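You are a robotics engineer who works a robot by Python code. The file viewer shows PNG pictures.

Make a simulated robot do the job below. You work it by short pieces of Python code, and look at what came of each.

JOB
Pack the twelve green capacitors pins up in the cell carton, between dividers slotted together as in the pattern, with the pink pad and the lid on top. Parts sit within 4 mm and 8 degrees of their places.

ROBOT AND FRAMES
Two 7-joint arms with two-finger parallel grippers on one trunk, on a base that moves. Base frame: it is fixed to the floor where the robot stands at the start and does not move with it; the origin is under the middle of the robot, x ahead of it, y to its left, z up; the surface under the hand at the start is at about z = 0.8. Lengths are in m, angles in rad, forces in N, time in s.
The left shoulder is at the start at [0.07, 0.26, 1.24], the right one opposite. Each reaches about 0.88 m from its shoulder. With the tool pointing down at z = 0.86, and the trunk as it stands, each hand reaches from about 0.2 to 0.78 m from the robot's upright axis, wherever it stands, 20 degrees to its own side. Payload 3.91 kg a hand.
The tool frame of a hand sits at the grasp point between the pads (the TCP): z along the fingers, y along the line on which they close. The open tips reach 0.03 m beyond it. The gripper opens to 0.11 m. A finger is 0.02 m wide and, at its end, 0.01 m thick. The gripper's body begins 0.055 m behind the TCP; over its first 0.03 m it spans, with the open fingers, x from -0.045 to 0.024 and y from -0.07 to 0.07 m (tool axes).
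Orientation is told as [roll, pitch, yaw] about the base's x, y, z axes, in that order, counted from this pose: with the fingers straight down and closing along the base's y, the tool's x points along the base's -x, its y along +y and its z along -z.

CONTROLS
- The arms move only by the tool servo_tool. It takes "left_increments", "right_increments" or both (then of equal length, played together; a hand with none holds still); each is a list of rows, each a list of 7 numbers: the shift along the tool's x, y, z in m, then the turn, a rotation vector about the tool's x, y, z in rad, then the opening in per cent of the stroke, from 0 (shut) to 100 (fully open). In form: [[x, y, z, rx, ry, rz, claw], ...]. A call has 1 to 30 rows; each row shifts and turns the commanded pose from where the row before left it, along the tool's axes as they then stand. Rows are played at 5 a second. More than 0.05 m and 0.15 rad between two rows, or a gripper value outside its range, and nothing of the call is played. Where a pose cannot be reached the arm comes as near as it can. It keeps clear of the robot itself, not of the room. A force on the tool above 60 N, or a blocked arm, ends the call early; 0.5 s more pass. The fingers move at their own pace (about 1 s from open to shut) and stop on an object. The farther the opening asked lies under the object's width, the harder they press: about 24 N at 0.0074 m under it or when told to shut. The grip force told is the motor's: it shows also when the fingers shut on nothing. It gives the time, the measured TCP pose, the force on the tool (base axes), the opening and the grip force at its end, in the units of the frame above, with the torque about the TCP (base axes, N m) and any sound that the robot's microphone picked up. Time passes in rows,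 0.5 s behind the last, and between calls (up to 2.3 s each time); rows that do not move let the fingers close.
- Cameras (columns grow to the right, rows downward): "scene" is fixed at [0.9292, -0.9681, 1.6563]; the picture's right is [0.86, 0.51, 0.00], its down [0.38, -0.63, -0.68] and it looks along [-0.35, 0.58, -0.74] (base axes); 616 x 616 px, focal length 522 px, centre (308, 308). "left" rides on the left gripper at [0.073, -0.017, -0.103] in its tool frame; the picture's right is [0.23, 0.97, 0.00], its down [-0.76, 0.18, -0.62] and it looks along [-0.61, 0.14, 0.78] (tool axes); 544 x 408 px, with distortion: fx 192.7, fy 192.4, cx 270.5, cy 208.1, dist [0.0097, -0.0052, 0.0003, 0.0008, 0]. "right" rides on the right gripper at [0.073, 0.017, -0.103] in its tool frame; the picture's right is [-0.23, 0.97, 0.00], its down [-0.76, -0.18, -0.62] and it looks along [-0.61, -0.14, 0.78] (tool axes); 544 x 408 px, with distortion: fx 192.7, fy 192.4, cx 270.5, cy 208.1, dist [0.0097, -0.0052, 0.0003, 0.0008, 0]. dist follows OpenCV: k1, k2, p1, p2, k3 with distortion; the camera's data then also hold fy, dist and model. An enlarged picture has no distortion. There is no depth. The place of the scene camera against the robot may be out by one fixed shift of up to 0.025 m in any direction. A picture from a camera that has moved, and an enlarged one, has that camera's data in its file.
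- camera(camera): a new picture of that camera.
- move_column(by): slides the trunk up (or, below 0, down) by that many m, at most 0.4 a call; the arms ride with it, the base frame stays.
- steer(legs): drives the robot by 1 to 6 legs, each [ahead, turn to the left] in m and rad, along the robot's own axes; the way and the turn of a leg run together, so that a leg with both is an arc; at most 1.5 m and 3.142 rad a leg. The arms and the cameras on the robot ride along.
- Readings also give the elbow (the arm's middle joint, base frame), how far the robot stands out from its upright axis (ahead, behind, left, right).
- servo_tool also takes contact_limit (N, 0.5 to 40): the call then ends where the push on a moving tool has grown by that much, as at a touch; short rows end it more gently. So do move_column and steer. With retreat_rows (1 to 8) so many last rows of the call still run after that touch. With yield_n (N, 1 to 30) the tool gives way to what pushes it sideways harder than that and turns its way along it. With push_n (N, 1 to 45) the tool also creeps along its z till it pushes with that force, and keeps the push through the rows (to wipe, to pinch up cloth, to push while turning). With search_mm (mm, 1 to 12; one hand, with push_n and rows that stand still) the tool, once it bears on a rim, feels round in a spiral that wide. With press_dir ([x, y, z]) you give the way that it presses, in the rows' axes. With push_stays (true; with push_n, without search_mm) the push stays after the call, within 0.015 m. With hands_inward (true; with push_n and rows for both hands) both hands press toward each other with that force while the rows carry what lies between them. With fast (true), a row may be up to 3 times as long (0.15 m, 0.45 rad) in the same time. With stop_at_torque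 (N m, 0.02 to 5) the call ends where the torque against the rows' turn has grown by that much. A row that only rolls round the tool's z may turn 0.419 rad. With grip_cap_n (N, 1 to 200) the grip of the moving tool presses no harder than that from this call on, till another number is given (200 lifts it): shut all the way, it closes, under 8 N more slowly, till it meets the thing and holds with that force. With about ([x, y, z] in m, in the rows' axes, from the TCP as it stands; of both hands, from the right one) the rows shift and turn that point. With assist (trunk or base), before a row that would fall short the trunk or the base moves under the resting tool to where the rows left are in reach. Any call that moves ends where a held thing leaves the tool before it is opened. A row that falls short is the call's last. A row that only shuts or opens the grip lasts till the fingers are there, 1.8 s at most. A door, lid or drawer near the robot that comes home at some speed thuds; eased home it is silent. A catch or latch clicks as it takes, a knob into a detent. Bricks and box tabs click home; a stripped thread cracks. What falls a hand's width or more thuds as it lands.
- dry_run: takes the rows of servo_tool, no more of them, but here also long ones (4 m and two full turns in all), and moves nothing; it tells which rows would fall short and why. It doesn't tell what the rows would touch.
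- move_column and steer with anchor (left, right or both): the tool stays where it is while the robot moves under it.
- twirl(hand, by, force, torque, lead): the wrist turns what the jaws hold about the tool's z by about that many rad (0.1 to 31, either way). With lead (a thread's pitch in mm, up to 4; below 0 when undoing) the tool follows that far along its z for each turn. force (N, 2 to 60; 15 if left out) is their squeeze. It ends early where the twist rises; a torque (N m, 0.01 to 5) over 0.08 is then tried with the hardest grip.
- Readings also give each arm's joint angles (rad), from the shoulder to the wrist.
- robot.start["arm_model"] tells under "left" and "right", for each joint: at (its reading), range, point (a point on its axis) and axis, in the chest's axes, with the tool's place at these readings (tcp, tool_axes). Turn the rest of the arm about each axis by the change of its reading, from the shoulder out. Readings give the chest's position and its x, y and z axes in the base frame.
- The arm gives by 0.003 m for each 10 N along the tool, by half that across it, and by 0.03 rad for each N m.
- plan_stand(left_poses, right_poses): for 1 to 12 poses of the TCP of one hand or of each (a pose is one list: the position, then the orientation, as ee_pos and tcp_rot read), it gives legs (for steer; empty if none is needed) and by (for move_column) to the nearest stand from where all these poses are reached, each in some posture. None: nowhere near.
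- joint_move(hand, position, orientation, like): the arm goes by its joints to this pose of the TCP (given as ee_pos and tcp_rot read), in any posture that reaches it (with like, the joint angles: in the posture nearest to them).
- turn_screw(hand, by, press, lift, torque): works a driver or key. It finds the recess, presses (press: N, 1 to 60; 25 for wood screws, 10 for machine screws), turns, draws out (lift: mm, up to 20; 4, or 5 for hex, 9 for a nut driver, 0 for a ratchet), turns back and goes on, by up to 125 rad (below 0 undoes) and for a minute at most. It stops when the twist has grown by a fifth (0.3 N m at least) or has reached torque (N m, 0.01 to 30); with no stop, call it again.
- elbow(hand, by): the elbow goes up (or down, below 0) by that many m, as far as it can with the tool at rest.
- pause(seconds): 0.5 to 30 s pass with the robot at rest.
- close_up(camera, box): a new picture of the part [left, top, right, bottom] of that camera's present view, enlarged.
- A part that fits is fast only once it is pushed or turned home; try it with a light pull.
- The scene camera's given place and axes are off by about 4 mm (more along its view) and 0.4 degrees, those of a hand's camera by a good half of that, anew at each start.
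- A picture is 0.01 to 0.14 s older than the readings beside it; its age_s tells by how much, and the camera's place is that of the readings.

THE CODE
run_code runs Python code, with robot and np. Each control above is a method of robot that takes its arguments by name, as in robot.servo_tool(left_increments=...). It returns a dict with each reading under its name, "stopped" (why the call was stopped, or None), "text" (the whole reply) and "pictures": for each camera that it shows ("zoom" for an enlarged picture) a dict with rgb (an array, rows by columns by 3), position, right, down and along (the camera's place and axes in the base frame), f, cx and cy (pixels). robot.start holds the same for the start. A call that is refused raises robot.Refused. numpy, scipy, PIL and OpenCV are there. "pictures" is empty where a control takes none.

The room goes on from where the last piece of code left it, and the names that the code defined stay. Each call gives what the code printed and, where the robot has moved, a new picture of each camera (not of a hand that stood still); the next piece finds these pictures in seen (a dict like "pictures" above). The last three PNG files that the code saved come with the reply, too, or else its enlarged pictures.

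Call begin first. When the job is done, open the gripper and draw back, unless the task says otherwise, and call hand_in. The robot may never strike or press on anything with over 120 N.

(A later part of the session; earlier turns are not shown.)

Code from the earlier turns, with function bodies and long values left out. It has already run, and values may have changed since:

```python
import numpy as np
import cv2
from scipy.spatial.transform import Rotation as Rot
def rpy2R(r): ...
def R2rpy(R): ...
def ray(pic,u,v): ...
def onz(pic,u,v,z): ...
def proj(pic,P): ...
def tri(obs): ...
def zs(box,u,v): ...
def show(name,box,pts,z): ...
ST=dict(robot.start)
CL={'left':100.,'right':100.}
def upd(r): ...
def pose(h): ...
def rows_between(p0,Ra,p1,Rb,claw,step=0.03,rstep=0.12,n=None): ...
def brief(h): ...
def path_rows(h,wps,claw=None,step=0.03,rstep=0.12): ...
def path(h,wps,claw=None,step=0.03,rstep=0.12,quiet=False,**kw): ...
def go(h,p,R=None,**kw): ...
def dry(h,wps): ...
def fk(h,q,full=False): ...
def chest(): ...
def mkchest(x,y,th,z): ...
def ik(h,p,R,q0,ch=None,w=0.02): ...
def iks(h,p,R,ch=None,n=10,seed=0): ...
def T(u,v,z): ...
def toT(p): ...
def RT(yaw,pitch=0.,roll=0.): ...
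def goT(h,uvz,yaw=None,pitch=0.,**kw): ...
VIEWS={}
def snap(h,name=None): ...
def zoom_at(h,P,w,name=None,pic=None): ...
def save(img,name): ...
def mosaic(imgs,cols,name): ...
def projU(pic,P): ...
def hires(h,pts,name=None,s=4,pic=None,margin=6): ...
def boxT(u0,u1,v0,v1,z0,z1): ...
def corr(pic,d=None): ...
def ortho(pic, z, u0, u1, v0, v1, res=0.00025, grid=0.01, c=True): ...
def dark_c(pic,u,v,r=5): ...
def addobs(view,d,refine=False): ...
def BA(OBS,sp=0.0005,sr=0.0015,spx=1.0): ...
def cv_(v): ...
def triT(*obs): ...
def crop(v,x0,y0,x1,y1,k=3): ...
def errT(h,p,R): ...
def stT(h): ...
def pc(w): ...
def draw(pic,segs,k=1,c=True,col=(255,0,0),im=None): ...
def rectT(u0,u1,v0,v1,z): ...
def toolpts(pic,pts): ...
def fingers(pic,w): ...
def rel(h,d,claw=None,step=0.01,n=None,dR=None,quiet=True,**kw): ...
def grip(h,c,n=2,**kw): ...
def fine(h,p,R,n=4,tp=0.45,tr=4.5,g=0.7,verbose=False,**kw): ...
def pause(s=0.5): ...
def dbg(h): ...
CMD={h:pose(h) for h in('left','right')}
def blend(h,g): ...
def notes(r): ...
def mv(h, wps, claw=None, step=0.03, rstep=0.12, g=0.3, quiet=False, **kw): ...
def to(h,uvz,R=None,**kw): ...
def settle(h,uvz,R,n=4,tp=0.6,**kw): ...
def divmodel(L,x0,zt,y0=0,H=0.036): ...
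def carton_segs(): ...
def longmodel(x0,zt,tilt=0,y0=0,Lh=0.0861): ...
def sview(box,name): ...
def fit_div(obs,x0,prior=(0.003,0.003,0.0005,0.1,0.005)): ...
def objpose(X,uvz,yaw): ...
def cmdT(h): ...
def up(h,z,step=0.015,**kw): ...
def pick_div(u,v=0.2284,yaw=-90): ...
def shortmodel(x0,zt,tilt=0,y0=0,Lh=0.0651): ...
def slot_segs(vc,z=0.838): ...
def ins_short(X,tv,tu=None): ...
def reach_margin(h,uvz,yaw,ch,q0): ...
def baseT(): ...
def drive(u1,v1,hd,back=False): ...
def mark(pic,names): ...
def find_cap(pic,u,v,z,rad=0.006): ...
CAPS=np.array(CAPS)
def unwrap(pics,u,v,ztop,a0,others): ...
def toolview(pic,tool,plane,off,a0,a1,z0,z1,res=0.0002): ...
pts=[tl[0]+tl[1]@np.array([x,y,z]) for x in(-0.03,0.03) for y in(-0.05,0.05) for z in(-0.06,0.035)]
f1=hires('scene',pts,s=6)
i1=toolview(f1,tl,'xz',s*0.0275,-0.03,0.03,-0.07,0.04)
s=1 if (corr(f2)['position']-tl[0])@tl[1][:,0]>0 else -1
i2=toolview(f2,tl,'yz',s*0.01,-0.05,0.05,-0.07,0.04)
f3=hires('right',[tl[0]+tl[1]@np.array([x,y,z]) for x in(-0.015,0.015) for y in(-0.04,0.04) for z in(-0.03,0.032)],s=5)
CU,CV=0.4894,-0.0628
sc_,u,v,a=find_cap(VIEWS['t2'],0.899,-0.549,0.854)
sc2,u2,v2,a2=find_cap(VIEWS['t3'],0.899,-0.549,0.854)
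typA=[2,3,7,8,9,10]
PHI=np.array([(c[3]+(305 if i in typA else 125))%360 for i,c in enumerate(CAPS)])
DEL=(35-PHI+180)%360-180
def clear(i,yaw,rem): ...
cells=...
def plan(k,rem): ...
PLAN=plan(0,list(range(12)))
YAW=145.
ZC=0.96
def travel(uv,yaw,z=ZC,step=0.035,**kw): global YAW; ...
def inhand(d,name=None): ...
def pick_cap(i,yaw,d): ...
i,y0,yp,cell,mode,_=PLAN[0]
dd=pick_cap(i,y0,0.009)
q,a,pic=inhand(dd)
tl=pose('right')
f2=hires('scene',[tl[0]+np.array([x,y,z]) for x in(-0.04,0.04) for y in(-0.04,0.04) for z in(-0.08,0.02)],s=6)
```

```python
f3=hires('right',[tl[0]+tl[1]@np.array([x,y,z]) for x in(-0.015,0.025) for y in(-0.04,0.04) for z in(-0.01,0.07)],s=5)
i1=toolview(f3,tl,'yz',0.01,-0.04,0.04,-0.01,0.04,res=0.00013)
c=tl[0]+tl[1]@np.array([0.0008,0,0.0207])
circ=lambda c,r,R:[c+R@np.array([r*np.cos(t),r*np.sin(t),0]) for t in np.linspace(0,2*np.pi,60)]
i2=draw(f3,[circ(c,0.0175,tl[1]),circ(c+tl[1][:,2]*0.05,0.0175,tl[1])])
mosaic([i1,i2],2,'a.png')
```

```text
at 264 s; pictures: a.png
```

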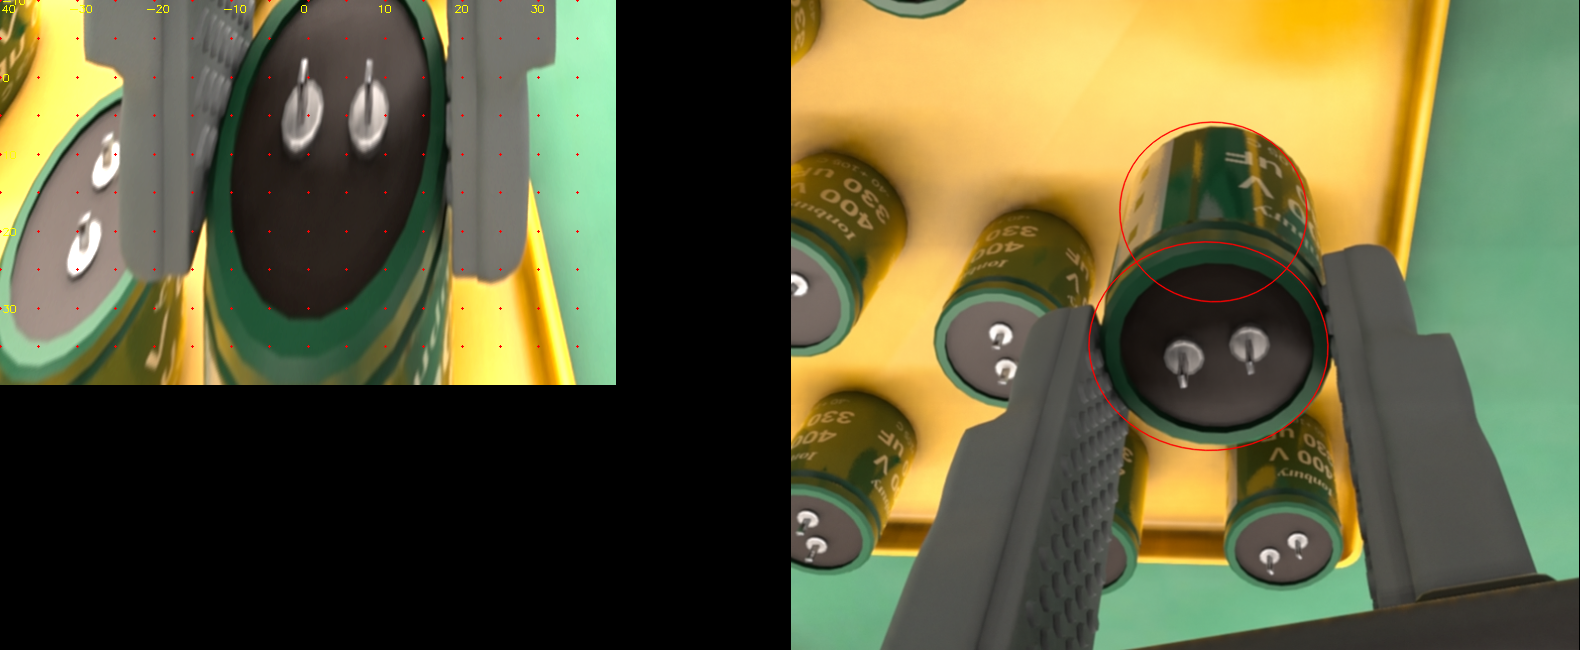

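```python
def camA(pic):
    A=np.array([pic['right'],pic['down'],pic['along']]).T;uu,_,vv=np.linalg.svd(A);return uu@vv
MOUNT={}
for h in('left','right'):
    ps=[];Rs=[]
    for k,pic_ in list(VIEWS.items())+[('f3',f3)]:
        if pic_.get('cam')==h and 'tool' in pic_:
            p,R=pic_['tool'];ps.append(R.T@(pic_['position']-p));Rs.append(R.T@camA(pic_))
            print(h,k,(ps[-1]*1000).round(1),(Rot.from_matrix(Rs[0].T@Rs[-1]).as_rotvec()*1000).round(1))
    MOUNT[h]=(np.median(ps,0),Rot.from_matrix(np.array(Rs)).mean().as_matrix())
r=robot.camera(camera='right');print(r.keys());print(r['text'])
```

```text
left r1 [  74.6  -19.1 -103.9] [0. 0. 0.]
left r2 [  73.4  -15.5 -102. ] [0.7 1.7 1. ]
left r3 [  72.   -18.5 -100.9] [-1.2  0.8 -1.2]
left c3 [  72.7  -18.6 -103.7] [-0.1  1.2  1.3]
left c1 [  73.   -17.3 -104.4] [ 0.8  3.8 -1.6]
left c2 [  72.9  -17.2 -103.4] [ 0.3  2.6 -0.5]
left c4 [  73.2  -19.  -103.2] [0.3 1.7 2.2]
left g1 [  73.2  -17.8 -104.5] [ 0.8 -0.5 -1. ]
left h1 [  73.7  -17.8 -103.4] [-1.9  0.9  1.2]
left h2 [  74.   -16.8 -103.3] [-0.4 -1.8  0.9]
left d1 [  73.3  -16.3 -103.7] [ 1.3  2.8 -0.8]
left d2 [  73.7  -16.3 -101.6] [0.2 0.2 2. ]
left d3 [  72.2  -17.7 -103.4] [-0.1  1.9 -1.8]
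right p1 [  74.8   18.2 -103. ] [0. 0. 0.]
right e1 [  72.7   17.1 -102.5] [ 2.2 -0.4 -2.3]
right e2 [  74.2   16.6 -101.7] [ 1.5  0.7 -1.3]
right e3 [  74.    16.5 -102.5] [ 2.9  1.9 -3.4]
right t1 [  72.5   16.2 -103.3] [2.7 0.4 1.5]
right t2 [  73.8   20.6 -101.9] [ 3.  -1.1  0.4]
right t3 [  73.7   17.2 -102. ] [ 0.7  0.7 -3.6]
right t4 [  72.6   16.2 -103.6] [ 2.7  2.  -2.4]
right f3 [  71.6   18.1 -102.5] [ 1.2  3.3 -1.9]
dict_keys(['stopped', 'text', 'taken', 'pictures'])
taken
at 264 s; pictures: none, as the robot has not moved
```

```python
MOUNT['left']=(np.array([0.0733,-0.0172,-0.103]),MOUNT['left'][1]);MOUNT['right']=(np.array([0.0733,0.0172,-0.103]),MOUNT['right'][1])
def toolof(pic):
    t,M=MOUNT[pic['cam']];R=camA(pic)@M.T;return pic['position']-R@t,R
def inhand(d,name=None):
    tl=pose('right');zt=0.0295-d
    pic=hires('right',[tl[0]+tl[1]@np.array([x,y,zt]) for x in(-0.025,0.035) for y in(-0.028,0.028)],s=4,margin=2)
    tl=toolof(pic)
    c=toT(tl[0]+tl[1]@np.array([0,0,zt]));s,u,v,a=find_cap(pic,c[0],c[1],c[2])
    q=tl[1].T@(T(u,v,c[2])-tl[0]);print('in hand xy mm',(q[:2]*1000).round(1),'pins',a,'score',round(float(s)))
    return q,a,pic
def grid_segs(z=0.838):
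    s=[rectT(CU+du-0.0015,CU+du+0.0015,CV-0.083,CV+0.083,z) for du in(-0.021,0.021)]
    s+=[rectT(CU-0.065,CU+0.065,CV+dv-0.0015,CV+dv+0.0015,z) for dv in(-0.042,0,0.042)]
    return s+carton_segs()[:2]
q,a,pic=inhand(dd)
def over_cell(cell,yp,q):
    off=toT(RT(yp)@np.array([q[0],q[1],0]));uv=np.array([CU+cell[0]/1000-off[0],CV+cell[1]/1000-off[1]])
    travel(uv,yp);return uv
uv=over_cell(cell,yp,q)
r=to('right',(*uv,0.925),RT(yp),step=0.012,g=0.2);pause()
a=hires('right',boxT(0.42,0.562,-0.153,0.03,0.83,0.87),'h1',s=3)
tl=toolof(a);print(toT(tl[0]),uv)
c=tl[0]+tl[1]@q
save(draw(a,grid_segs()+[circ(c,0.0175,tl[1]),circ(c+tl[1][:,2]*0.05,0.0175,tl[1])]),'a.png')
```

```text
in hand xy mm [2.7 0. ] pins 103.5 score 235
right t 269.0 uvz [ 0.4873 -0.0419  0.9243] yaw 179.91 rp [-0.002 -0.002] F [ 0.7 -0.3 -0.9] T [0.01 0.01 0.  ] w 0.0339 g 13.9 stop None
[ 0.487  -0.0421  0.9241] [ 0.4867 -0.0418]
at 270 s; pictures: scene, right, a.png
```

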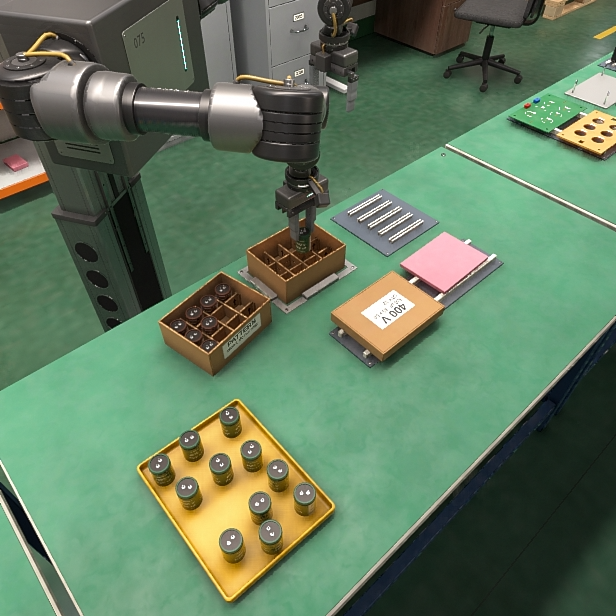

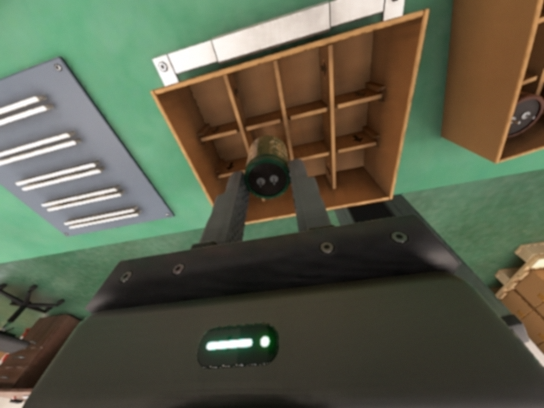

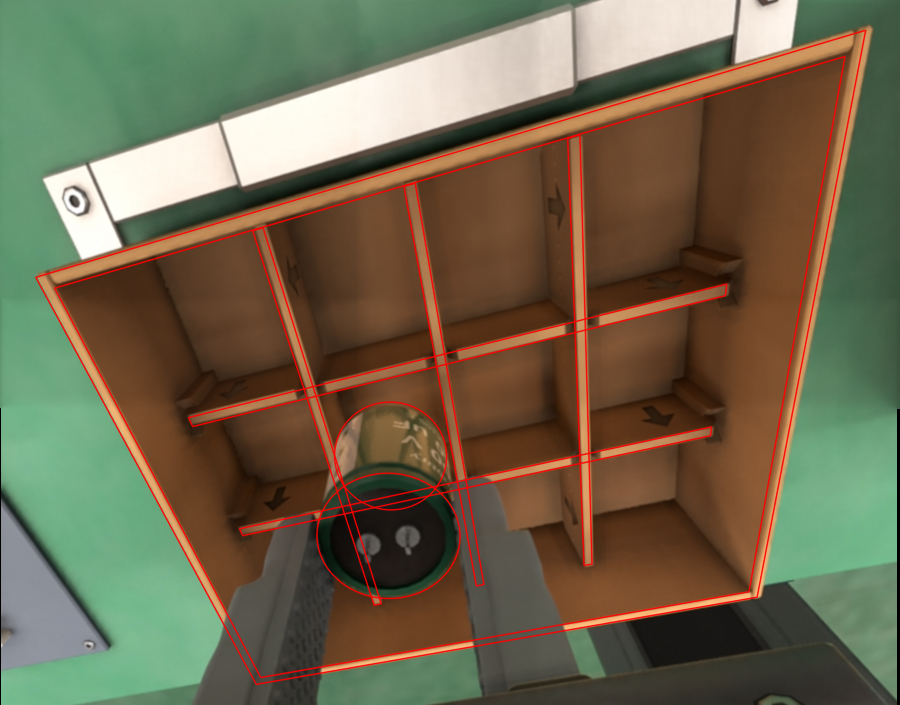

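```python
r=to('right',(*uv,0.900),RT(yp),step=0.004,contact_limit=3,g=0.15)
if not r['bad']: r=to('right',(*uv,0.869),RT(yp),step=0.003,contact_limit=3.5,g=0.15)
print('cap bottom z',pose('right')[0][2]-0.0295+dd-0.05)
```

```text
right t 271.3 uvz [ 0.4873 -0.0414  0.8998] yaw 179.91 rp [-0.002 -0.002] F [-0.3  0.5 -1. ] T [-0.01  0.01 -0.01] w 0.0339 g 14.1 stop None
right t 274.1 uvz [ 0.4856 -0.0415  0.8737] yaw 179.91 rp [-0.002 -0.002] F [0.3 0.6 1.3] T [-0.   -0.03  0.01] w 0.0339 g 14.0 stop stopped in row 11 (right hand): the force on the tool changed by as much as was asked; the commanded pose now lies on the row's line, as far along as the tool got
cap bottom z 0.8029999999999999
at 274 s; pictures: scene, right
```

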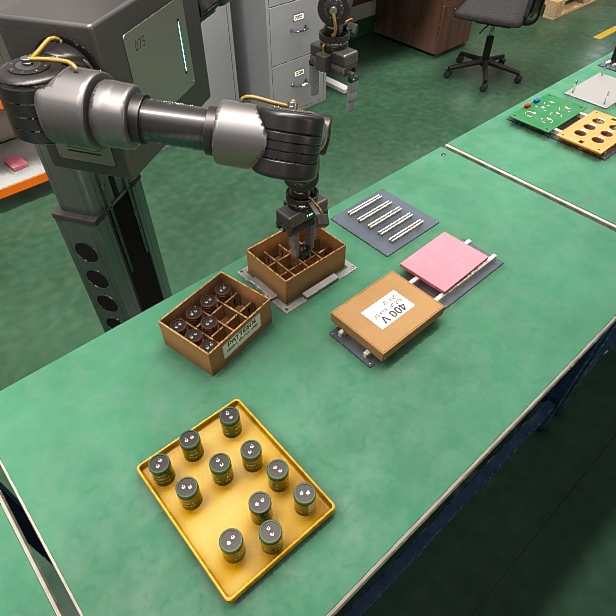

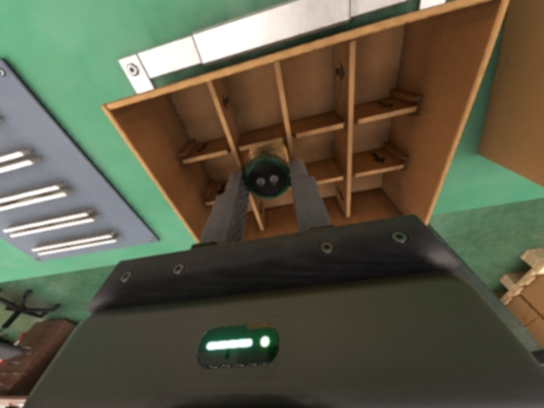

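```python
def mv(h,wps,claw=None,step=0.03,rstep=0.12,g=0.2,quiet=False,**kw):
    p,R=CMD[h];c=CL[h] if claw is None else claw;CL[h]=c;rows=[];trace=[]
    for w in wps:
        q=T(*w[0]);Q=R if w[1] is None else w[1]
        rows+=rows_between(p,R,q,Q,c,w[2] if len(w)>2 else step,rstep)
        rv=Rot.from_matrix(R.T@Q).as_rotvec()
        trace+=[(p+(q-p)*s,R@Rot.from_rotvec(rv*s).as_matrix()) for s in np.linspace(0,1,120)]
        p,R=q,Q
    k=int(np.ceil(len(rows)/30));m=int(np.ceil(len(rows)/k))
    for i in range(0,len(rows),m):
        r=upd(robot.servo_tool(**{h+'_increments':rows[i:i+m]},**kw));notes(r)
        if r['stopped'] or 'out of reach' in r['text']: break
    CMD[h]=(p,R)
    bad=bool(r['stopped']) or 'out of reach' in r['text']
    if r['stopped'] and "lies on the row's line" in r['stopped']:
        pm,Rm=pose(h);CMD[h]=min(trace,key=lambda t:np.linalg.norm(t[0]-pm)**2+(0.1*np.linalg.norm(t[1]-Rm))**2);ST['stopped']='touch'
    else: blend(h,1 if bad else g)
    if not quiet or bad: stT(h)
    r['bad']=bad
    return r
def look_carton(name='a.png',show=True):
    a=hires('right',boxT(0.42,0.562,-0.153,0.03,0.84,0.87),'h1',s=3);return a
def place_cap(cell,yp,mode,dd,q):
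    uv=over_cell(cell,yp,q)
    zb=lambda b:b+0.05-dd+0.0295      # TCP height for a given capacitor bottom height
    r=to('right',(*uv,zb(0.876)),RT(yp),step=0.012,quiet=True);assert not r['bad']
    r=to('right',(*uv,zb(0.845)),RT(yp),step=0.005,contact_limit=3,quiet=True);assert not r['bad']
    settle('right',(*uv,zb(0.845)),RT(yp),n=2,tp=1.2,contact_limit=3)
    zend={'floor':zb(0.798),'nb':0.8545+0.0295,'rim':0.8705+0.0295}[mode]
    r=to('right',(*uv,zend),RT(yp),step=0.003,contact_limit=3.5,g=0.1)
    b=pose('right')[0][2]-0.0295+dd-0.05;print('cap bottom z %.4f'%b)
    assert b<{'floor':0.806,'nb':0.816,'rim':0.831}[mode]
    if mode=='rim' or mode=='nb': pause()
    grip('right',pc(0.041),n=2)
    r=up('right',cmdT('right')[2]+0.016,step=0.004,contact_limit=4,quiet=True);assert not r['bad']
    up('right',ZC,step=0.02,quiet=True)
def do_cap(k):
    i,y0,yp,cell,mode,_=PLAN[k];print('--- step',k,PLAN[k])
    dd=pick_cap(i,y0,{'floor':0.009,'nb':0.0075,'rim':0.007}[mode])
    q,a,pic=inhand(dd);assert abs(q[0])<0.0045 and abs(q[1])<0.0015
    q[1]=0
    place_cap(cell,yp,mode,dd,q)
CMD['right']=(T(uv[0],uv[1],0.8737),RT(yp))
grip('right',pc(0.041),n=2)
up('right',0.89,step=0.004,contact_limit=4);up('right',ZC,step=0.02,quiet=True)
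do_cap(1)
pause();a=look_carton();save(ortho(a,0.853,0.41,0.575,-0.165,0.045,res=0.00025),'a.png')
```

```text
right t 275.1 uvz [ 0.4856 -0.0414  0.8735] yaw 179.79 rp [ 0.    -0.002] F [ 1.   1.2 -0.1] T [ 0.02 -0.    0.  ] w 0.041 g 0.0 stop None
right t 276.5 uvz [ 0.4873 -0.0406  0.8912] yaw 179.79 rp [-0.002 -0.002] F [0.1 0.1 0.2] T [ 0.03  0.01 -0.02] w 0.041 g 0.1 stop None
--- step 1 (7, np.float64(232.5), 270, (0, -21), 'floor', 0.012)
settled err mm [-0.68 -1.25  1.7 ] mrad [-2.  -1.  -2.7]
settled err mm [-0.35 -0.63  0.2 ] mrad [-2.  -1.  -1.7]
right t 286.4 uvz [ 0.9186 -0.4235  0.8745] yaw -127.60 rp [ 0.002 -0.001] F [0.1 0.8 0.7] T [ 0.02 -0.    0.02] w 0.0338 g 13.8 stop None
right t 288.8 uvz [ 0.9207 -0.422   0.96  ] yaw -127.60 rp [ 0.002 -0.001] F [-0.6  0.  -0.7] T [-0.    0.07  0.  ] w 0.0338 g 13.8 stop None
depth 9.0
in hand xy mm [ 1. -0.] pins 52.50000000000001 score 207
settled err mm [-0.42 -0.1  -0.8 ] mrad [ 1.   2.  -0.2]
right t 299.7 uvz [ 0.49   -0.0853  0.8737] yaw -90.01 rp [-0.002  0.001] F [-0.1 -0.8 -0.1] T [-0.03  0.03  0.03] w 0.0338 g 13.9 stop touch
cap bottom z 0.8032
right t 300.2 uvz [ 0.4901 -0.0851  0.8736] yaw -90.01 rp [-0.002  0.001] F [-0.3  0.6 -0.1] T [0.04 0.01 0.01] w 0.0408 g 0.0 stop None
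at 303 s; pictures: scene, right, a.png
```

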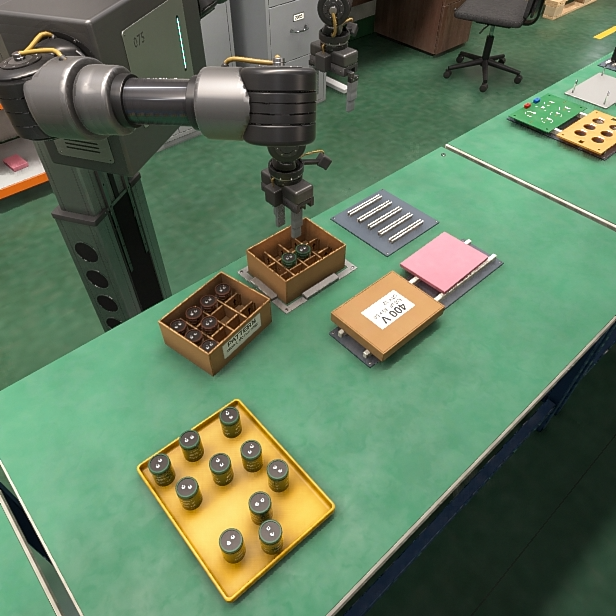

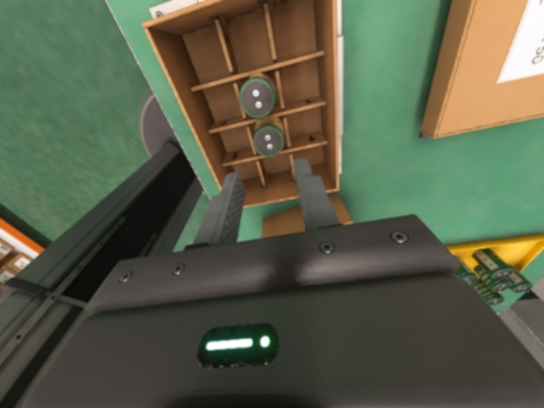

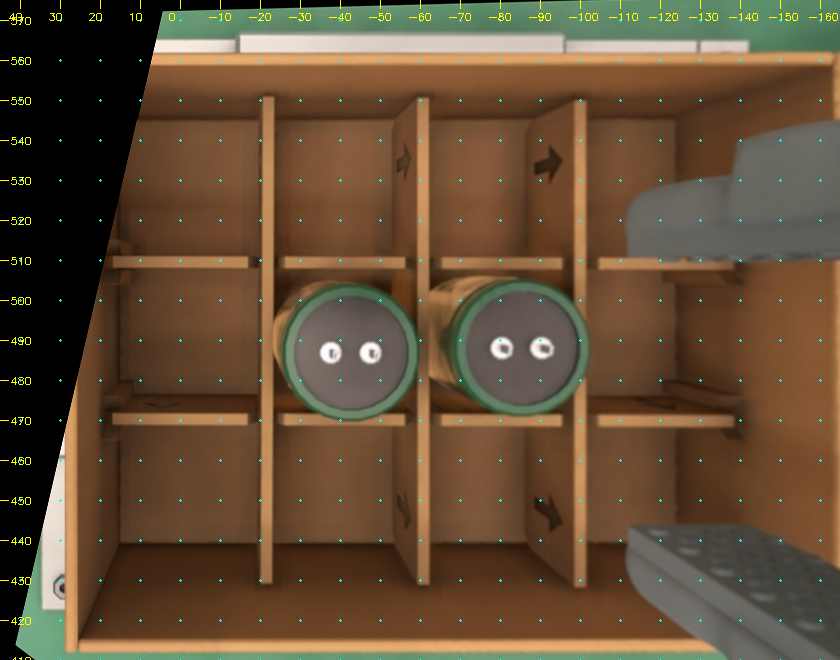

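```python
do_cap(2);do_cap(3)
travel((CU-0.03,CV),180,claw=100);pause();a=look_carton();save(ortho(a,0.853,0.41,0.575,-0.165,0.045,res=0.00025),'a.png')
```

```text
--- step 2 (0, np.float64(270.0), 180, (43, 21), 'floor', 0.012)
settled err mm [-0.12  0.24  0.1 ] mrad [-1.   4.  -0.2]
settled err mm [-0.12 -0.08 -1.3 ] mrad [ 1.   2.  -0.2]
right t 310.9 uvz [ 0.7321 -0.4289  0.8751] yaw -90.01 rp [-0.002  0.001] F [0.2 0.5 0.2] T [0.01 0.01 0.01] w 0.034 g 13.8 stop None
right t 313.5 uvz [ 0.7297 -0.4274  0.9606] yaw -90.01 rp [-0.002  0.001] F [0.2 0.1 0.2] T [ 0.03 -0.03 -0.01] w 0.034 g 13.7 stop None
depth 8.4
in hand xy mm [ 1.2 -0. ] pins 0.0 score 280
settled err mm [0.2  0.28 0.3 ] mrad [ 4.  -1.   0.4]
right t 323.4 uvz [ 0.5307 -0.0417  0.8749] yaw -179.98 rp [-0.002  0.001] F [-0.5 -0.7  0.3] T [-0.05  0.02  0.01] w 0.034 g 13.8 stop touch
cap bottom z 0.8038
right t 324.3 uvz [ 0.5303 -0.0422  0.8747] yaw -179.92 rp [-0.002 -0.001] F [ 0.1  0.1 -0.6] T [-0.05  0.02 -0.02] w 0.0412 g 0.1 stop None
--- step 3 (4, np.float64(270.0), 180, (-43, 21), 'floor', 0.012)
settled err mm [-0.41  0.4   1.  ] mrad [-4.  -1.   0.8]
settled err mm [0.96 1.04 0.1 ] mrad [-4.  -3.   0.8]
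right t 335.2 uvz [ 0.7908 -0.4916  0.8746] yaw -89.95 rp [ 0.003 -0.004] F [ 0.6 -0.5  0.1] T [ 0.02 -0.    0.01] w 0.0339 g 14.0 stop None
right t 337.4 uvz [ 0.7905 -0.4914  0.9603] yaw -89.95 rp [ 0.003 -0.004] F [ 0.2  0.3 -0.5] T [ 0.02  0.02 -0.01] w 0.0339 g 13.7 stop None
depth 8.9
in hand xy mm [0.8 0. ] pins 0.0 score 313
settled err mm [-0.24 -0.24 -0.1 ] mrad [-3.   4.   4.4]
right t 349.3 uvz [ 0.4445 -0.0409  0.8734] yaw -179.75 rp [ 0.005 -0.004] F [ 0.2 -0.4  1.2] T [0.   0.   0.02] w 0.0339 g 14.3 stop touch
cap bottom z 0.8028
right t 350.2 uvz [ 0.4454 -0.0421  0.8732] yaw -179.75 rp [ 0.005 -0.004] F [ 0.1 -0.2 -1.3] T [ 0.03 -0.01 -0.04] w 0.0408 g 0.0 stop None
at 354 s; pictures: scene, right, a.png
```

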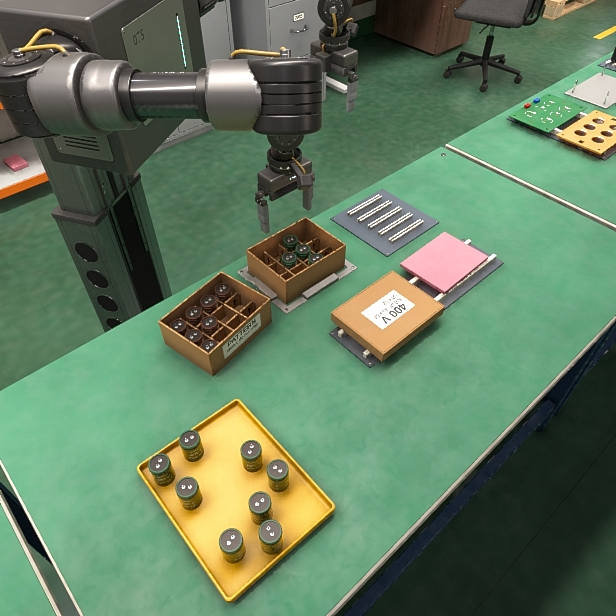

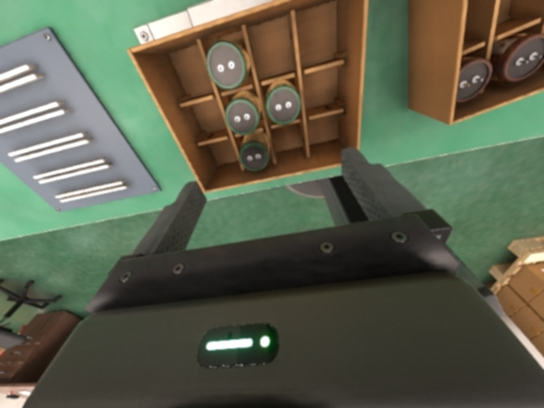

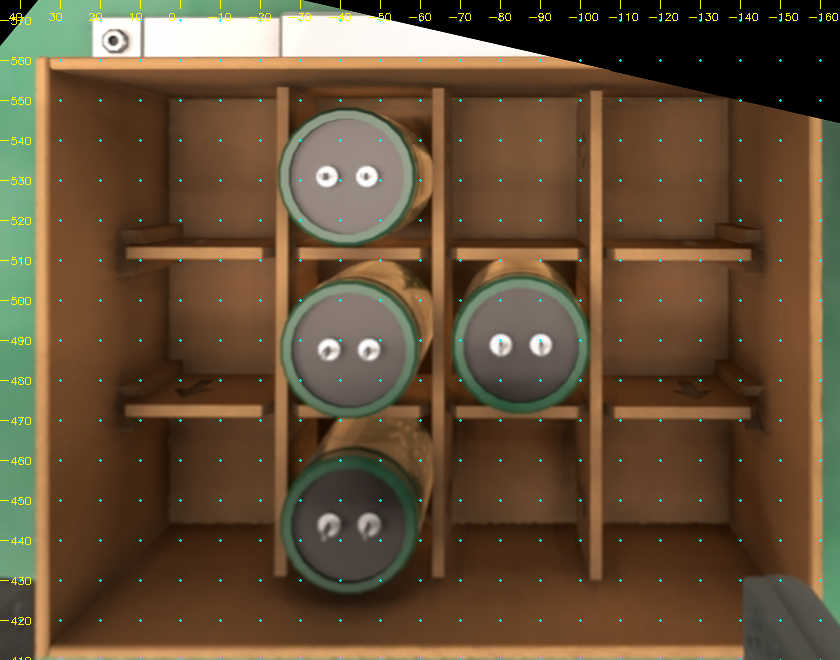

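```python
def do_cap(k):
    i,y0,yp,cell,mode,_=PLAN[k];print('--- step',k,PLAN[k])
    dd=pick_cap(i,y0,{'floor':0.009,'nb':0.0075,'rim':0.007}[mode])
    q,a,pic=inhand(dd);assert abs(q[0])<0.0045 and abs(q[1])<0.0015
    q[1]=0;q[0]-=0.0012
    cell=[c+0.3*np.sign(c) if abs(c)>30 else c for c in cell]
    place_cap(cell,yp,mode,dd,q)
do_cap(4);do_cap(5)
travel((CU-0.03,CV),180,claw=100);pause();a=look_carton();save(ortho(a,0.853,0.41,0.575,-0.165,0.045,res=0.00025),'a.png')
```

```text
--- step 4 (11, np.float64(108.0), 270, (0, 64), 'floor', 0.012)
settled err mm [ 0.34 -0.76  0.3 ] mrad [-4.8 -1.6  3. ]
settled err mm [-1.18 -0.92  0.8 ] mrad [ 0.   3.2 -7. ]
right t 363.4 uvz [ 0.8987 -0.5494  0.8755] yaw 107.60 rp [ 0.005 -0.003] F [-0.9 -0.3  0.8] T [0. 0. 0.] w 0.0339 g 14.3 stop None
right t 365.7 uvz [ 0.8996 -0.5495  0.9602] yaw 107.60 rp [ 0.003 -0.003] F [-0.8 -0.6 -1. ] T [ 0.05  0.06 -0.01] w 0.0339 g 13.6 stop None
depth 8.0
in hand xy mm [ 0.6 -0. ] pins 108.0 score 271
settled err mm [-0.55  0.55  0.3 ] mrad [-2.   2.  -1.2]
right t 378.1 uvz [0.4903 0.0011 0.8744] yaw -90.07 rp [ 0.001 -0.003] F [ 0.2 -0.8  0. ] T [ 0.02 -0.04  0.01] w 0.0339 g 13.5 stop touch
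cap bottom z 0.8029
right t 378.8 uvz [0.4902 0.0013 0.8742] yaw -90.07 rp [ 0.001 -0.003] F [-0.3  0.3 -0.4] T [ 0.04 -0.02  0.04] w 0.041 g 0.0 stop None
--- step 5 (1, np.float64(85.5), 270, (0, -64), 'floor', 0.012)
settled err mm [-0.08 -0.79 -0.5 ] mrad [-1.4 -4.9 -0.3]
settled err mm [-0.64  1.66 -0.9 ] mrad [-1.2 -1.9 -0.3]
right t 391.8 uvz [ 0.7227 -0.5025  0.8733] yaw 85.54 rp [ 0.001 -0.004] F [ 0.4 -0.4 -0.2] T [ 0.01 -0.02 -0.02] w 0.034 g 13.5 stop None
right t 394.4 uvz [ 0.7221 -0.5041  0.9594] yaw 85.54 rp [ 0.001 -0.004] F [-0.3 -0.7  0.1] T [-0.01  0.03  0.02] w 0.034 g 13.6 stop None
depth 10.2
in hand xy mm [2. 0.] pins 85.5 score 226
settled err mm [ 0.62 -0.66  0.7 ] mrad [ 3.  -1.  -2.2]
right t 406.9 uvz [ 0.4897 -0.1272  0.8725] yaw -90.07 rp [0. 0.] F [-0.4 -0.   0.3] T [-0.05 -0.01 -0.03] w 0.034 g 13.5 stop touch
cap bottom z 0.8032
right t 407.7 uvz [ 0.4902 -0.1272  0.8729] yaw -90.13 rp [ 0.003 -0.002] F [ 0.1 -0.3  0.3] T [-0.03 -0.01  0.02] w 0.0407 g 0.0 stop None
at 414 s; pictures: scene, a.png
```

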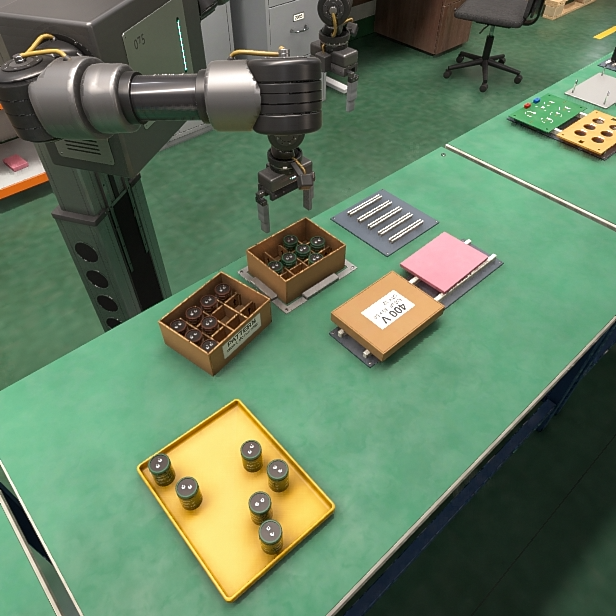

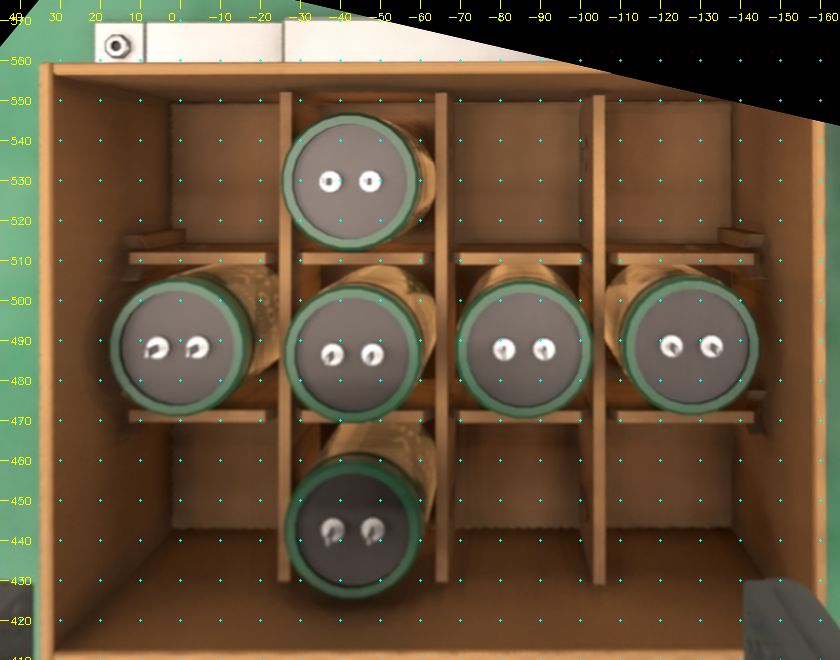

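```python
do_cap(6);do_cap(7)
travel((CU-0.03,CV),180,claw=100);pause();a=look_carton();save(ortho(a,0.853,0.41,0.575,-0.165,0.045,res=0.00025),'a.png')
```

```text
--- step 6 (3, np.float64(211.5), 180, (43, -21), 'nb', 0.012)
settled err mm [ 0.03  0.2  -1.  ] mrad [-4.   4.6  4.8]
settled err mm [ 0.98 -0.13 -0.7 ] mrad [ 4.8  1.8 -2.2]
right t 421.5 uvz [ 0.8066 -0.4396  0.8752] yaw -148.63 rp [-0.005  0.001] F [-0.4  0.3  0.1] T [ 0.01 -0.01 -0.02] w 0.0339 g 14.0 stop None
right t 424.1 uvz [ 0.8056 -0.4398  0.9616] yaw -148.63 rp [-0.005  0.001] F [-1.2 -0.3  0.2] T [0.03 0.03 0.01] w 0.0339 g 13.6 stop None
depth 8.3
in hand xy mm [0.9 0.1] pins 121.5 score 171
settled err mm [ 1.62 -0.71 -1.1 ] mrad [4.  0.  3.4]
right t 433.6 uvz [ 0.5334 -0.0839  0.8839] yaw -179.80 rp [-0.006  0.   ] F [-0.5  0.3 -1. ] T [ 0.04 -0.01  0.  ] w 0.0339 g 13.5 stop None
cap bottom z 0.8127
right t 434.9 uvz [ 0.5335 -0.0837  0.8838] yaw -179.80 rp [ 0.003 -0.004] F [0.5 0.4 0.6] T [0.03 0.02 0.04] w 0.0409 g 0.1 stop None
--- step 7 (2, np.float64(217.5), 180, (-43, -21), 'nb', 0.012)
settled err mm [ 0.62 -0.46 -0.2 ] mrad [-5.4 -2.9  0.1]
settled err mm [-0.11  0.88  0.4 ] mrad [-0.2  3.6  1.1]
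right t 445.6 uvz [ 0.7271 -0.5627  0.8762] yaw -142.44 rp [-0.004 -0.003] F [ 0.2 -0.6 -0.2] T [-0.01  0.03  0.03] w 0.0339 g 14.5 stop None
right t 447.9 uvz [ 0.7268 -0.5649  0.9607] yaw -142.44 rp [-0.004 -0.003] F [-0.3  0.2 -0.9] T [0.   0.   0.02] w 0.0339 g 14.0 stop None
depth 7.3
in hand xy mm [-0.3  0. ] pins 127.50000000000001 score 193
settled err mm [-0.56 -0.56  0.6 ] mrad [ 0.  -2.   5.4]
right t 456.9 uvz [ 0.4466 -0.0842  0.8851] yaw -179.69 rp [0.    0.002] F [ 0.7  0.1 -1. ] T [-0.01  0.01 -0.01] w 0.0339 g 14.4 stop None
cap bottom z 0.8129
right t 458.4 uvz [ 0.4465 -0.0839  0.885 ] yaw -179.69 rp [0.    0.002] F [ 0.4 -0.3  0.5] T [-0.01  0.03 -0.03] w 0.0411 g 0.1 stop None
at 462 s; pictures: scene, a.png
```

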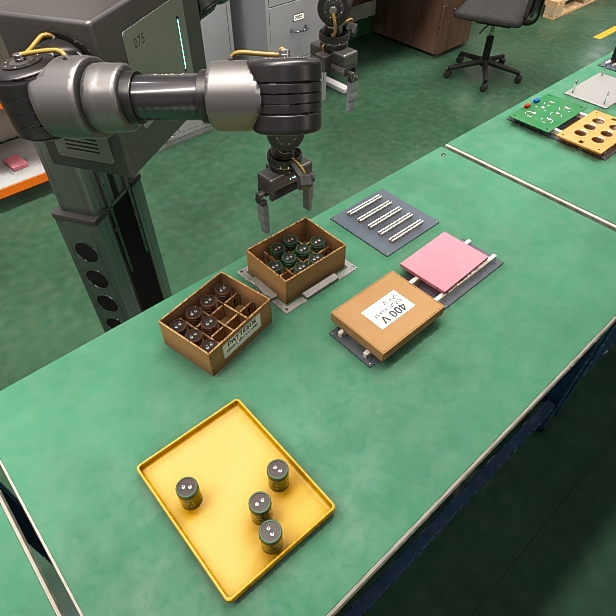

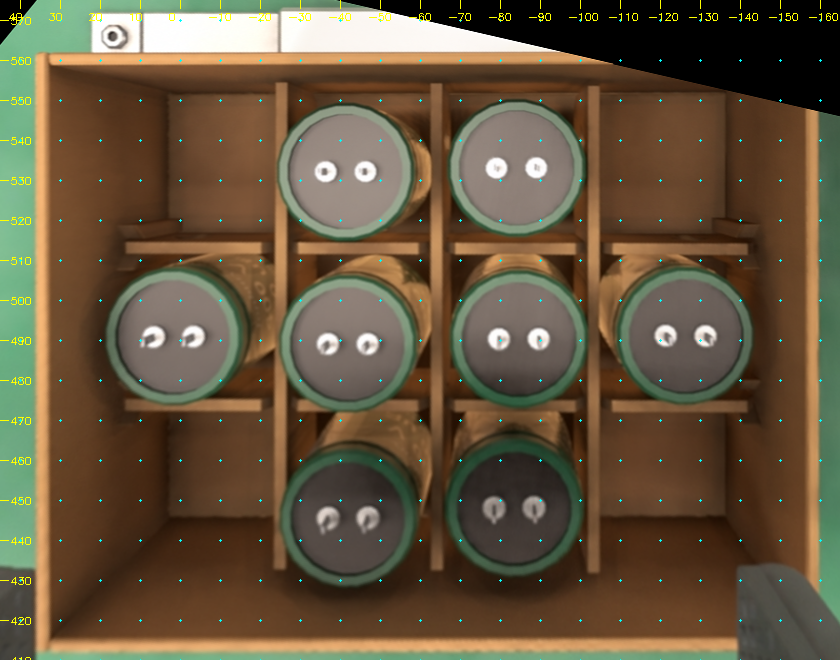

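```python
do_cap(8)
travel((CU-0.03,CV),180,claw=100);pause();a=look_carton();save(ortho(a,0.853,0.41,0.575,-0.165,0.045,res=0.00025),'a.png')
```

```text
--- step 8 (9, np.float64(132.0), 135, (43, 64), 'rim', 0.012)
settled err mm [ 0.61 -0.48 -0.8 ] mrad [-1.9  3.6  0.2]
settled err mm [-0.42  0.46 -0.2 ] mrad [-1.9  3.6  0.2]
right t 471.5 uvz [ 0.8827 -0.4836  0.8762] yaw 132.07 rp [-0.003  0.001] F [ 0.2  0.5 -0.3] T [-0.05  0.    0.  ] w 0.0347 g 14.3 stop None
right t 473.9 uvz [ 0.8811 -0.4833  0.9613] yaw 132.07 rp [-0.005 -0.   ] F [ 0.1  0.1 -0.2] T [-0.01 -0.   -0.02] w 0.0347 g 14.6 stop None
depth 7.3
in hand xy mm [1.8 0. ] pins 87.0 score 260
settled err mm [ 0.11 -0.14 -0.5 ] mrad [ 0.   0.  -3.2]
right t 482.8 uvz [0.5328 0.0014 0.9006] yaw 134.87 rp [ 0.    -0.002] F [-1.   0.2  0.9] T [ 0.08  0.04 -0.02] w 0.0347 g 14.4 stop None
cap bottom z 0.8284
right t 484.0 uvz [0.533  0.0012 0.9003] yaw 134.87 rp [-0.002 -0.002] F [-0.4 -0.1  1.6] T [ 0.04 -0.05 -0.05] w 0.0405 g 0.1 stop None
at 489 s; pictures: scene, a.png
```

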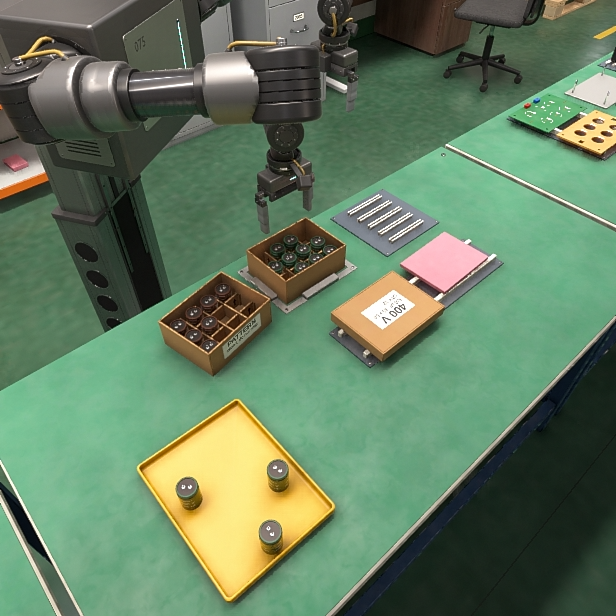

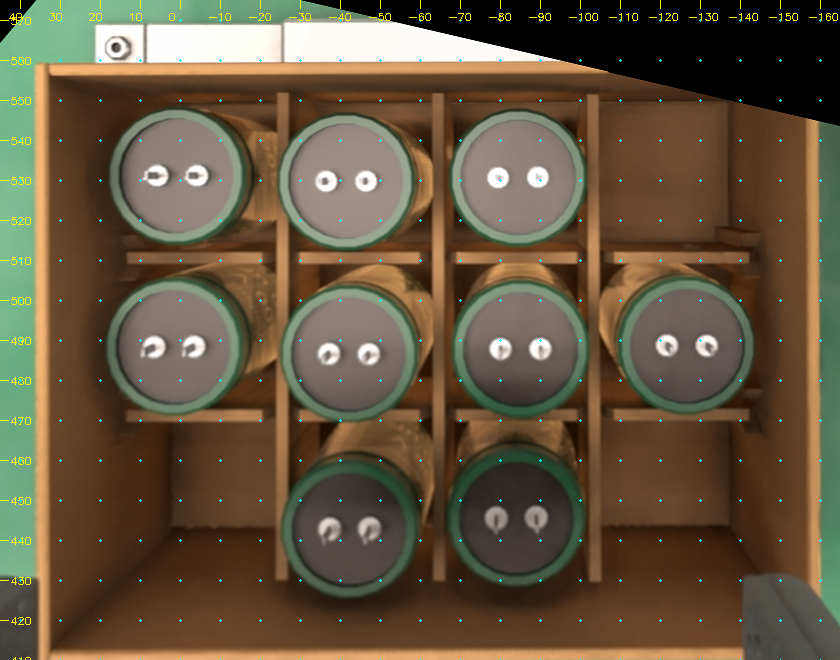

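```python
do_cap(9);do_cap(10);do_cap(11)
travel((CU-0.03,CV),180,claw=100);pause();a=look_carton();save(ortho(a,0.853,0.41,0.575,-0.165,0.045,res=0.00025),'a.png')
VIEWS['full1']=a
```

```text
--- step 9 (10, np.float64(219.75), 135, (-43, 64), 'rim', 0.012)
settled err mm [-1.49  0.37 -0.5 ] mrad [ 0.   0.  -4.2]
settled err mm [-0.14  0.06 -0.9 ] mrad [ 0.   0.  -4.2]
right t 497.6 uvz [ 0.9278 -0.4984  0.8753] yaw -139.97 rp [-0.004  0.   ] F [-0.2 -0.7 -0.2] T [-0.01 -0.   -0.01] w 0.0347 g 14.1 stop None
right t 500.0 uvz [ 0.9285 -0.5     0.9612] yaw -139.97 rp [-0.003  0.   ] F [ 0.   0.5 -0.1] T [-0.03  0.01 -0.03] w 0.0347 g 13.1 stop None
depth 8.2
in hand xy mm [2.  0.1] pins 175.5 score 162
settled err mm [ 0.06 -0.14 -1.  ] mrad [ 4.9 -0.7 -2.2]
right t 509.7 uvz [0.4462 0.0018 0.8993] yaw 134.87 rp [-0.002 -0.003] F [-0.3  0.3  1.8] T [-0.03  0.04  0.01] w 0.0347 g 13.7 stop None
cap bottom z 0.8280
right t 511.2 uvz [0.4463 0.0019 0.8996] yaw 134.87 rp [ 0.    -0.003] F [-0.7 -0.2  2.1] T [-0.02  0.    0.04] w 0.0434 g 0.2 stop None
--- step 10 (5, np.float64(240.0), 135, (43, -64), 'rim', 0.012)
settled err mm [0.3  0.73 0.5 ] mrad [-4.   1.1 -2.6]
settled err mm [ 1.55  0.07 -0.6 ] mrad [-2.2  0.1 -4.6]
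right t 523.0 uvz [ 0.8615 -0.4289  0.8769] yaw -119.69 rp [0.001 0.005] F [-0.5  0.8 -0.1] T [ 0.03  0.01 -0.01] w 0.0346 g 13.7 stop None
right t 525.5 uvz [ 0.8605 -0.4303  0.9593] yaw -119.69 rp [0.001 0.005] F [ 0.6  1.1 -0.7] T [-0.01 -0.01  0.03] w 0.0346 g 13.8 stop None
depth 6.6
in hand xy mm [ 1.8 -0.1] pins 16.5 score 211
settled err mm [ 0.51  0.65 -0.6 ] mrad [2.1 0.7 1.8]
right t 533.2 uvz [ 0.5314 -0.1263  0.9005] yaw 135.10 rp [-0.001 -0.002] F [-1.6 -0.2  0.7] T [-0.04 -0.02  0.  ] w 0.0346 g 14.0 stop None
cap bottom z 0.8276
right t 534.6 uvz [ 0.5315 -0.1259  0.9005] yaw 135.10 rp [-0.001 -0.002] F [0.  1.6 1.4] T [ 0.03 -0.   -0.02] w 0.0408 g 0.0 stop None
--- step 11 (6, np.float64(274.5), 135, (-43, -64), 'rim', 0.012)
settled err mm [ 0.05 -1.42  0.2 ] mrad [ 0.2 -2.  -1.7]
settled err mm [-1.28  0.47  0.3 ] mrad [ 0.2 -2.  -1.7]
right t 546.8 uvz [ 0.7887 -0.5518  0.8765] yaw -85.60 rp [0.002 0.   ] F [ 0.  -0.1  0.3] T [ 0.01 -0.01  0.  ] w 0.0346 g 13.8 stop None
right t 549.2 uvz [ 0.7893 -0.5526  0.9614] yaw -85.60 rp [0.002 0.   ] F [-0.2 -0.1 -1.2] T [ 0.03  0.01 -0.01] w 0.0346 g 14.0 stop None
depth 7.0
in hand xy mm [ 0. -0.] pins 49.5 score 298
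settled err mm [1.03 0.84 0.2 ] mrad [ 2.8  1.4 -3.2]
right t 558.6 uvz [ 0.4461 -0.1276  0.9017] yaw 134.87 rp [-0.001 -0.003] F [-0.4  0.8  0.9] T [-0.02  0.04  0.  ] w 0.0346 g 14.4 stop touch
cap bottom z 0.8292
right t 560.0 uvz [ 0.4469 -0.1279  0.9009] yaw 134.82 rp [-0.001 -0.003] F [ 0.  -1.   0.2] T [-0.03  0.01  0.01] w 0.041 g 0.2 stop None
at 565 s; pictures: scene, a.png
```

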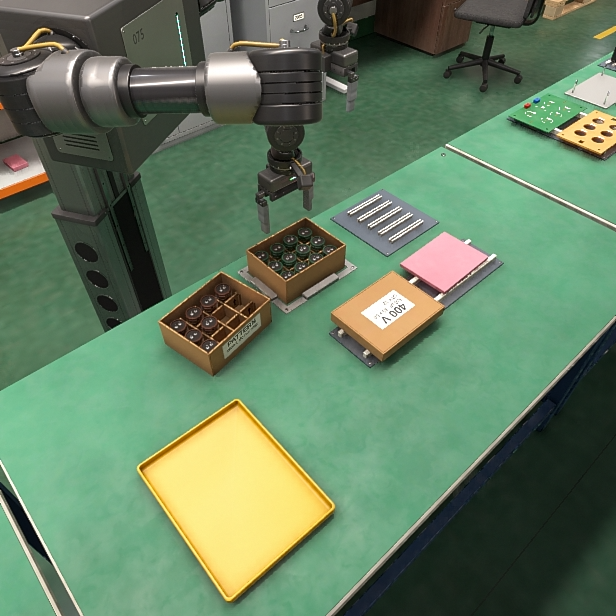

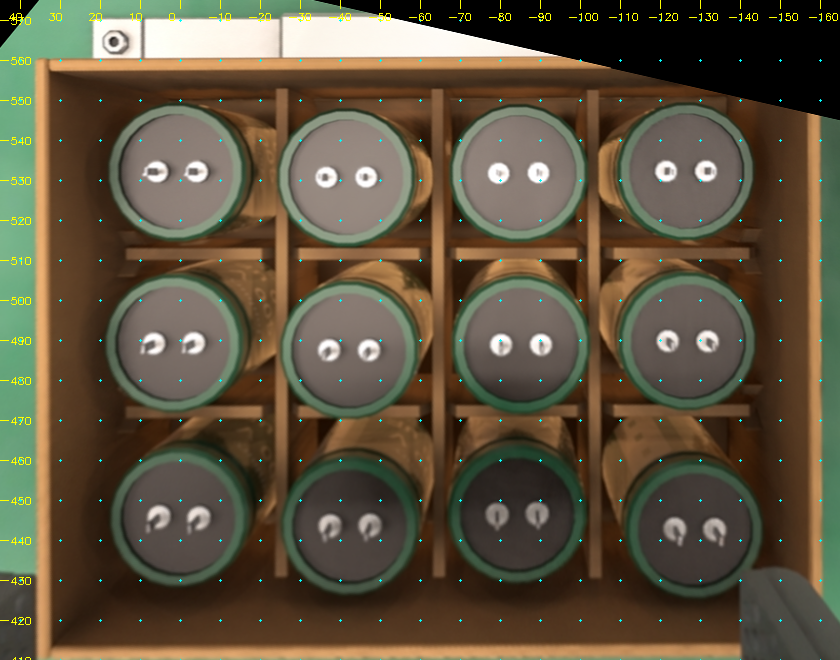

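```python
travel((CU,CV+0.01),270,z=0.98);pause();VIEWS['full2']=look_carton()
travel((CU,CV-0.01),95,z=0.98);pause();VIEWS['full3']=look_carton()
def rim_fit(pic,z=0.869,c=(None,None)):
    # outer edge of the four walls by colour, in the rectified picture
    res=0.0002;u0,u1,v0,v1=CU-0.08,CU+0.08,CV-0.1,CV+0.1
    im=ortho(pic,z,u0,u1,v0,v1,res=res,grid=0).astype(float)
    return im
def survey(views):
    out=[]
    for cu in(43.5,0,-43.5):
        for cv in(64.5,21,-21,-64.5):
            obs=[];an=[]
            for vn in views:
                s,u,v,a=find_cap(VIEWS[vn],CU+cu/1000,CV+cv/1000,0.853,rad=0.009)
                if s>90: obs.append((corr(VIEWS[vn]),*proj(corr(VIEWS[vn]),T(u,v,0.853))[0]));an.append(a)
            p,e=tri(obs);p=toT(p);out.append(p)
            print((cu,cv),'off mm',((p[:2]-[CU+cu/1000,CV+cv/1000])*1000).round(1),'z %.4f'%p[2],an,e)
    return np.array(out)
P12=survey(['full1','full2','full3'])
mosaic([draw(VIEWS[k],grid_segs()) for k in['full2','full3']],2,'a.png')
```

```text
(43.5, 64.5) off mm [-0.4  0. ] z 0.8500 [np.float64(90.0), np.float64(90.0), np.float64(90.0)] [0.0006, 0.0002, 0.0005]
(43.5, 21) off mm [-1.8  0.6] z 0.8498 [np.float64(90.0), np.float64(90.0), np.float64(90.0)] [0.0004, 0.0001, 0.0004]
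(43.5, -21) off mm [-0.8 -1. ] z 0.8500 [np.float64(90.0), np.float64(90.0), np.float64(90.0)] [0.0003, 0.0001, 0.0004]
(43.5, -64.5) off mm [-0.4  0.1] z 0.8500 [np.float64(90.0), np.float64(90.0), np.float64(90.0)] [0.0002, 0.0001, 0.0003]
(0, 64.5) off mm [-0.2  0.6] z 0.8504 [np.float64(90.0), np.float64(90.0), np.float64(90.0)] [0.0007, 0.0002, 0.0005]
(0, 21) off mm [-2. -0.] z 0.8501 [np.float64(90.0), np.float64(90.0), np.float64(90.0)] [0.0004, 0.0001, 0.0004]
(0, -21) off mm [-0.7 -1.6] z 0.8498 [np.float64(90.0), np.float64(90.0), np.float64(90.0)] [0.0003, 0.0001, 0.0003]
(0, -64.5) off mm [ 0.1 -0.2] z 0.8499 [np.float64(90.0), np.float64(90.0), np.float64(90.0)] [0.0003, 0.0002, 0.0005]
(-43.5, 64.5) off mm [-0.6 -0.7] z 0.8501 [np.float64(88.5), np.float64(88.5), np.float64(88.5)] [0.0006, 0.0002, 0.0004]
(-43.5, 21) off mm [-2.8 -0.3] z 0.8500 [np.float64(90.0), np.float64(90.0), np.float64(90.0)] [0.0005, 0.0001, 0.0004]
(-43.5, -21) off mm [ 0.1 -0.5] z 0.8499 [np.float64(91.5), np.float64(90.0), np.float64(91.5)] [0.0005, 0.0002, 0.0004]
(-43.5, -64.5) off mm [-4. -2.] z 0.8496 [np.float64(90.0), np.float64(90.0), np.float64(90.0)] [0.0004, 0.0001, 0.0003]
at 573 s; pictures: scene, right, a.png
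```

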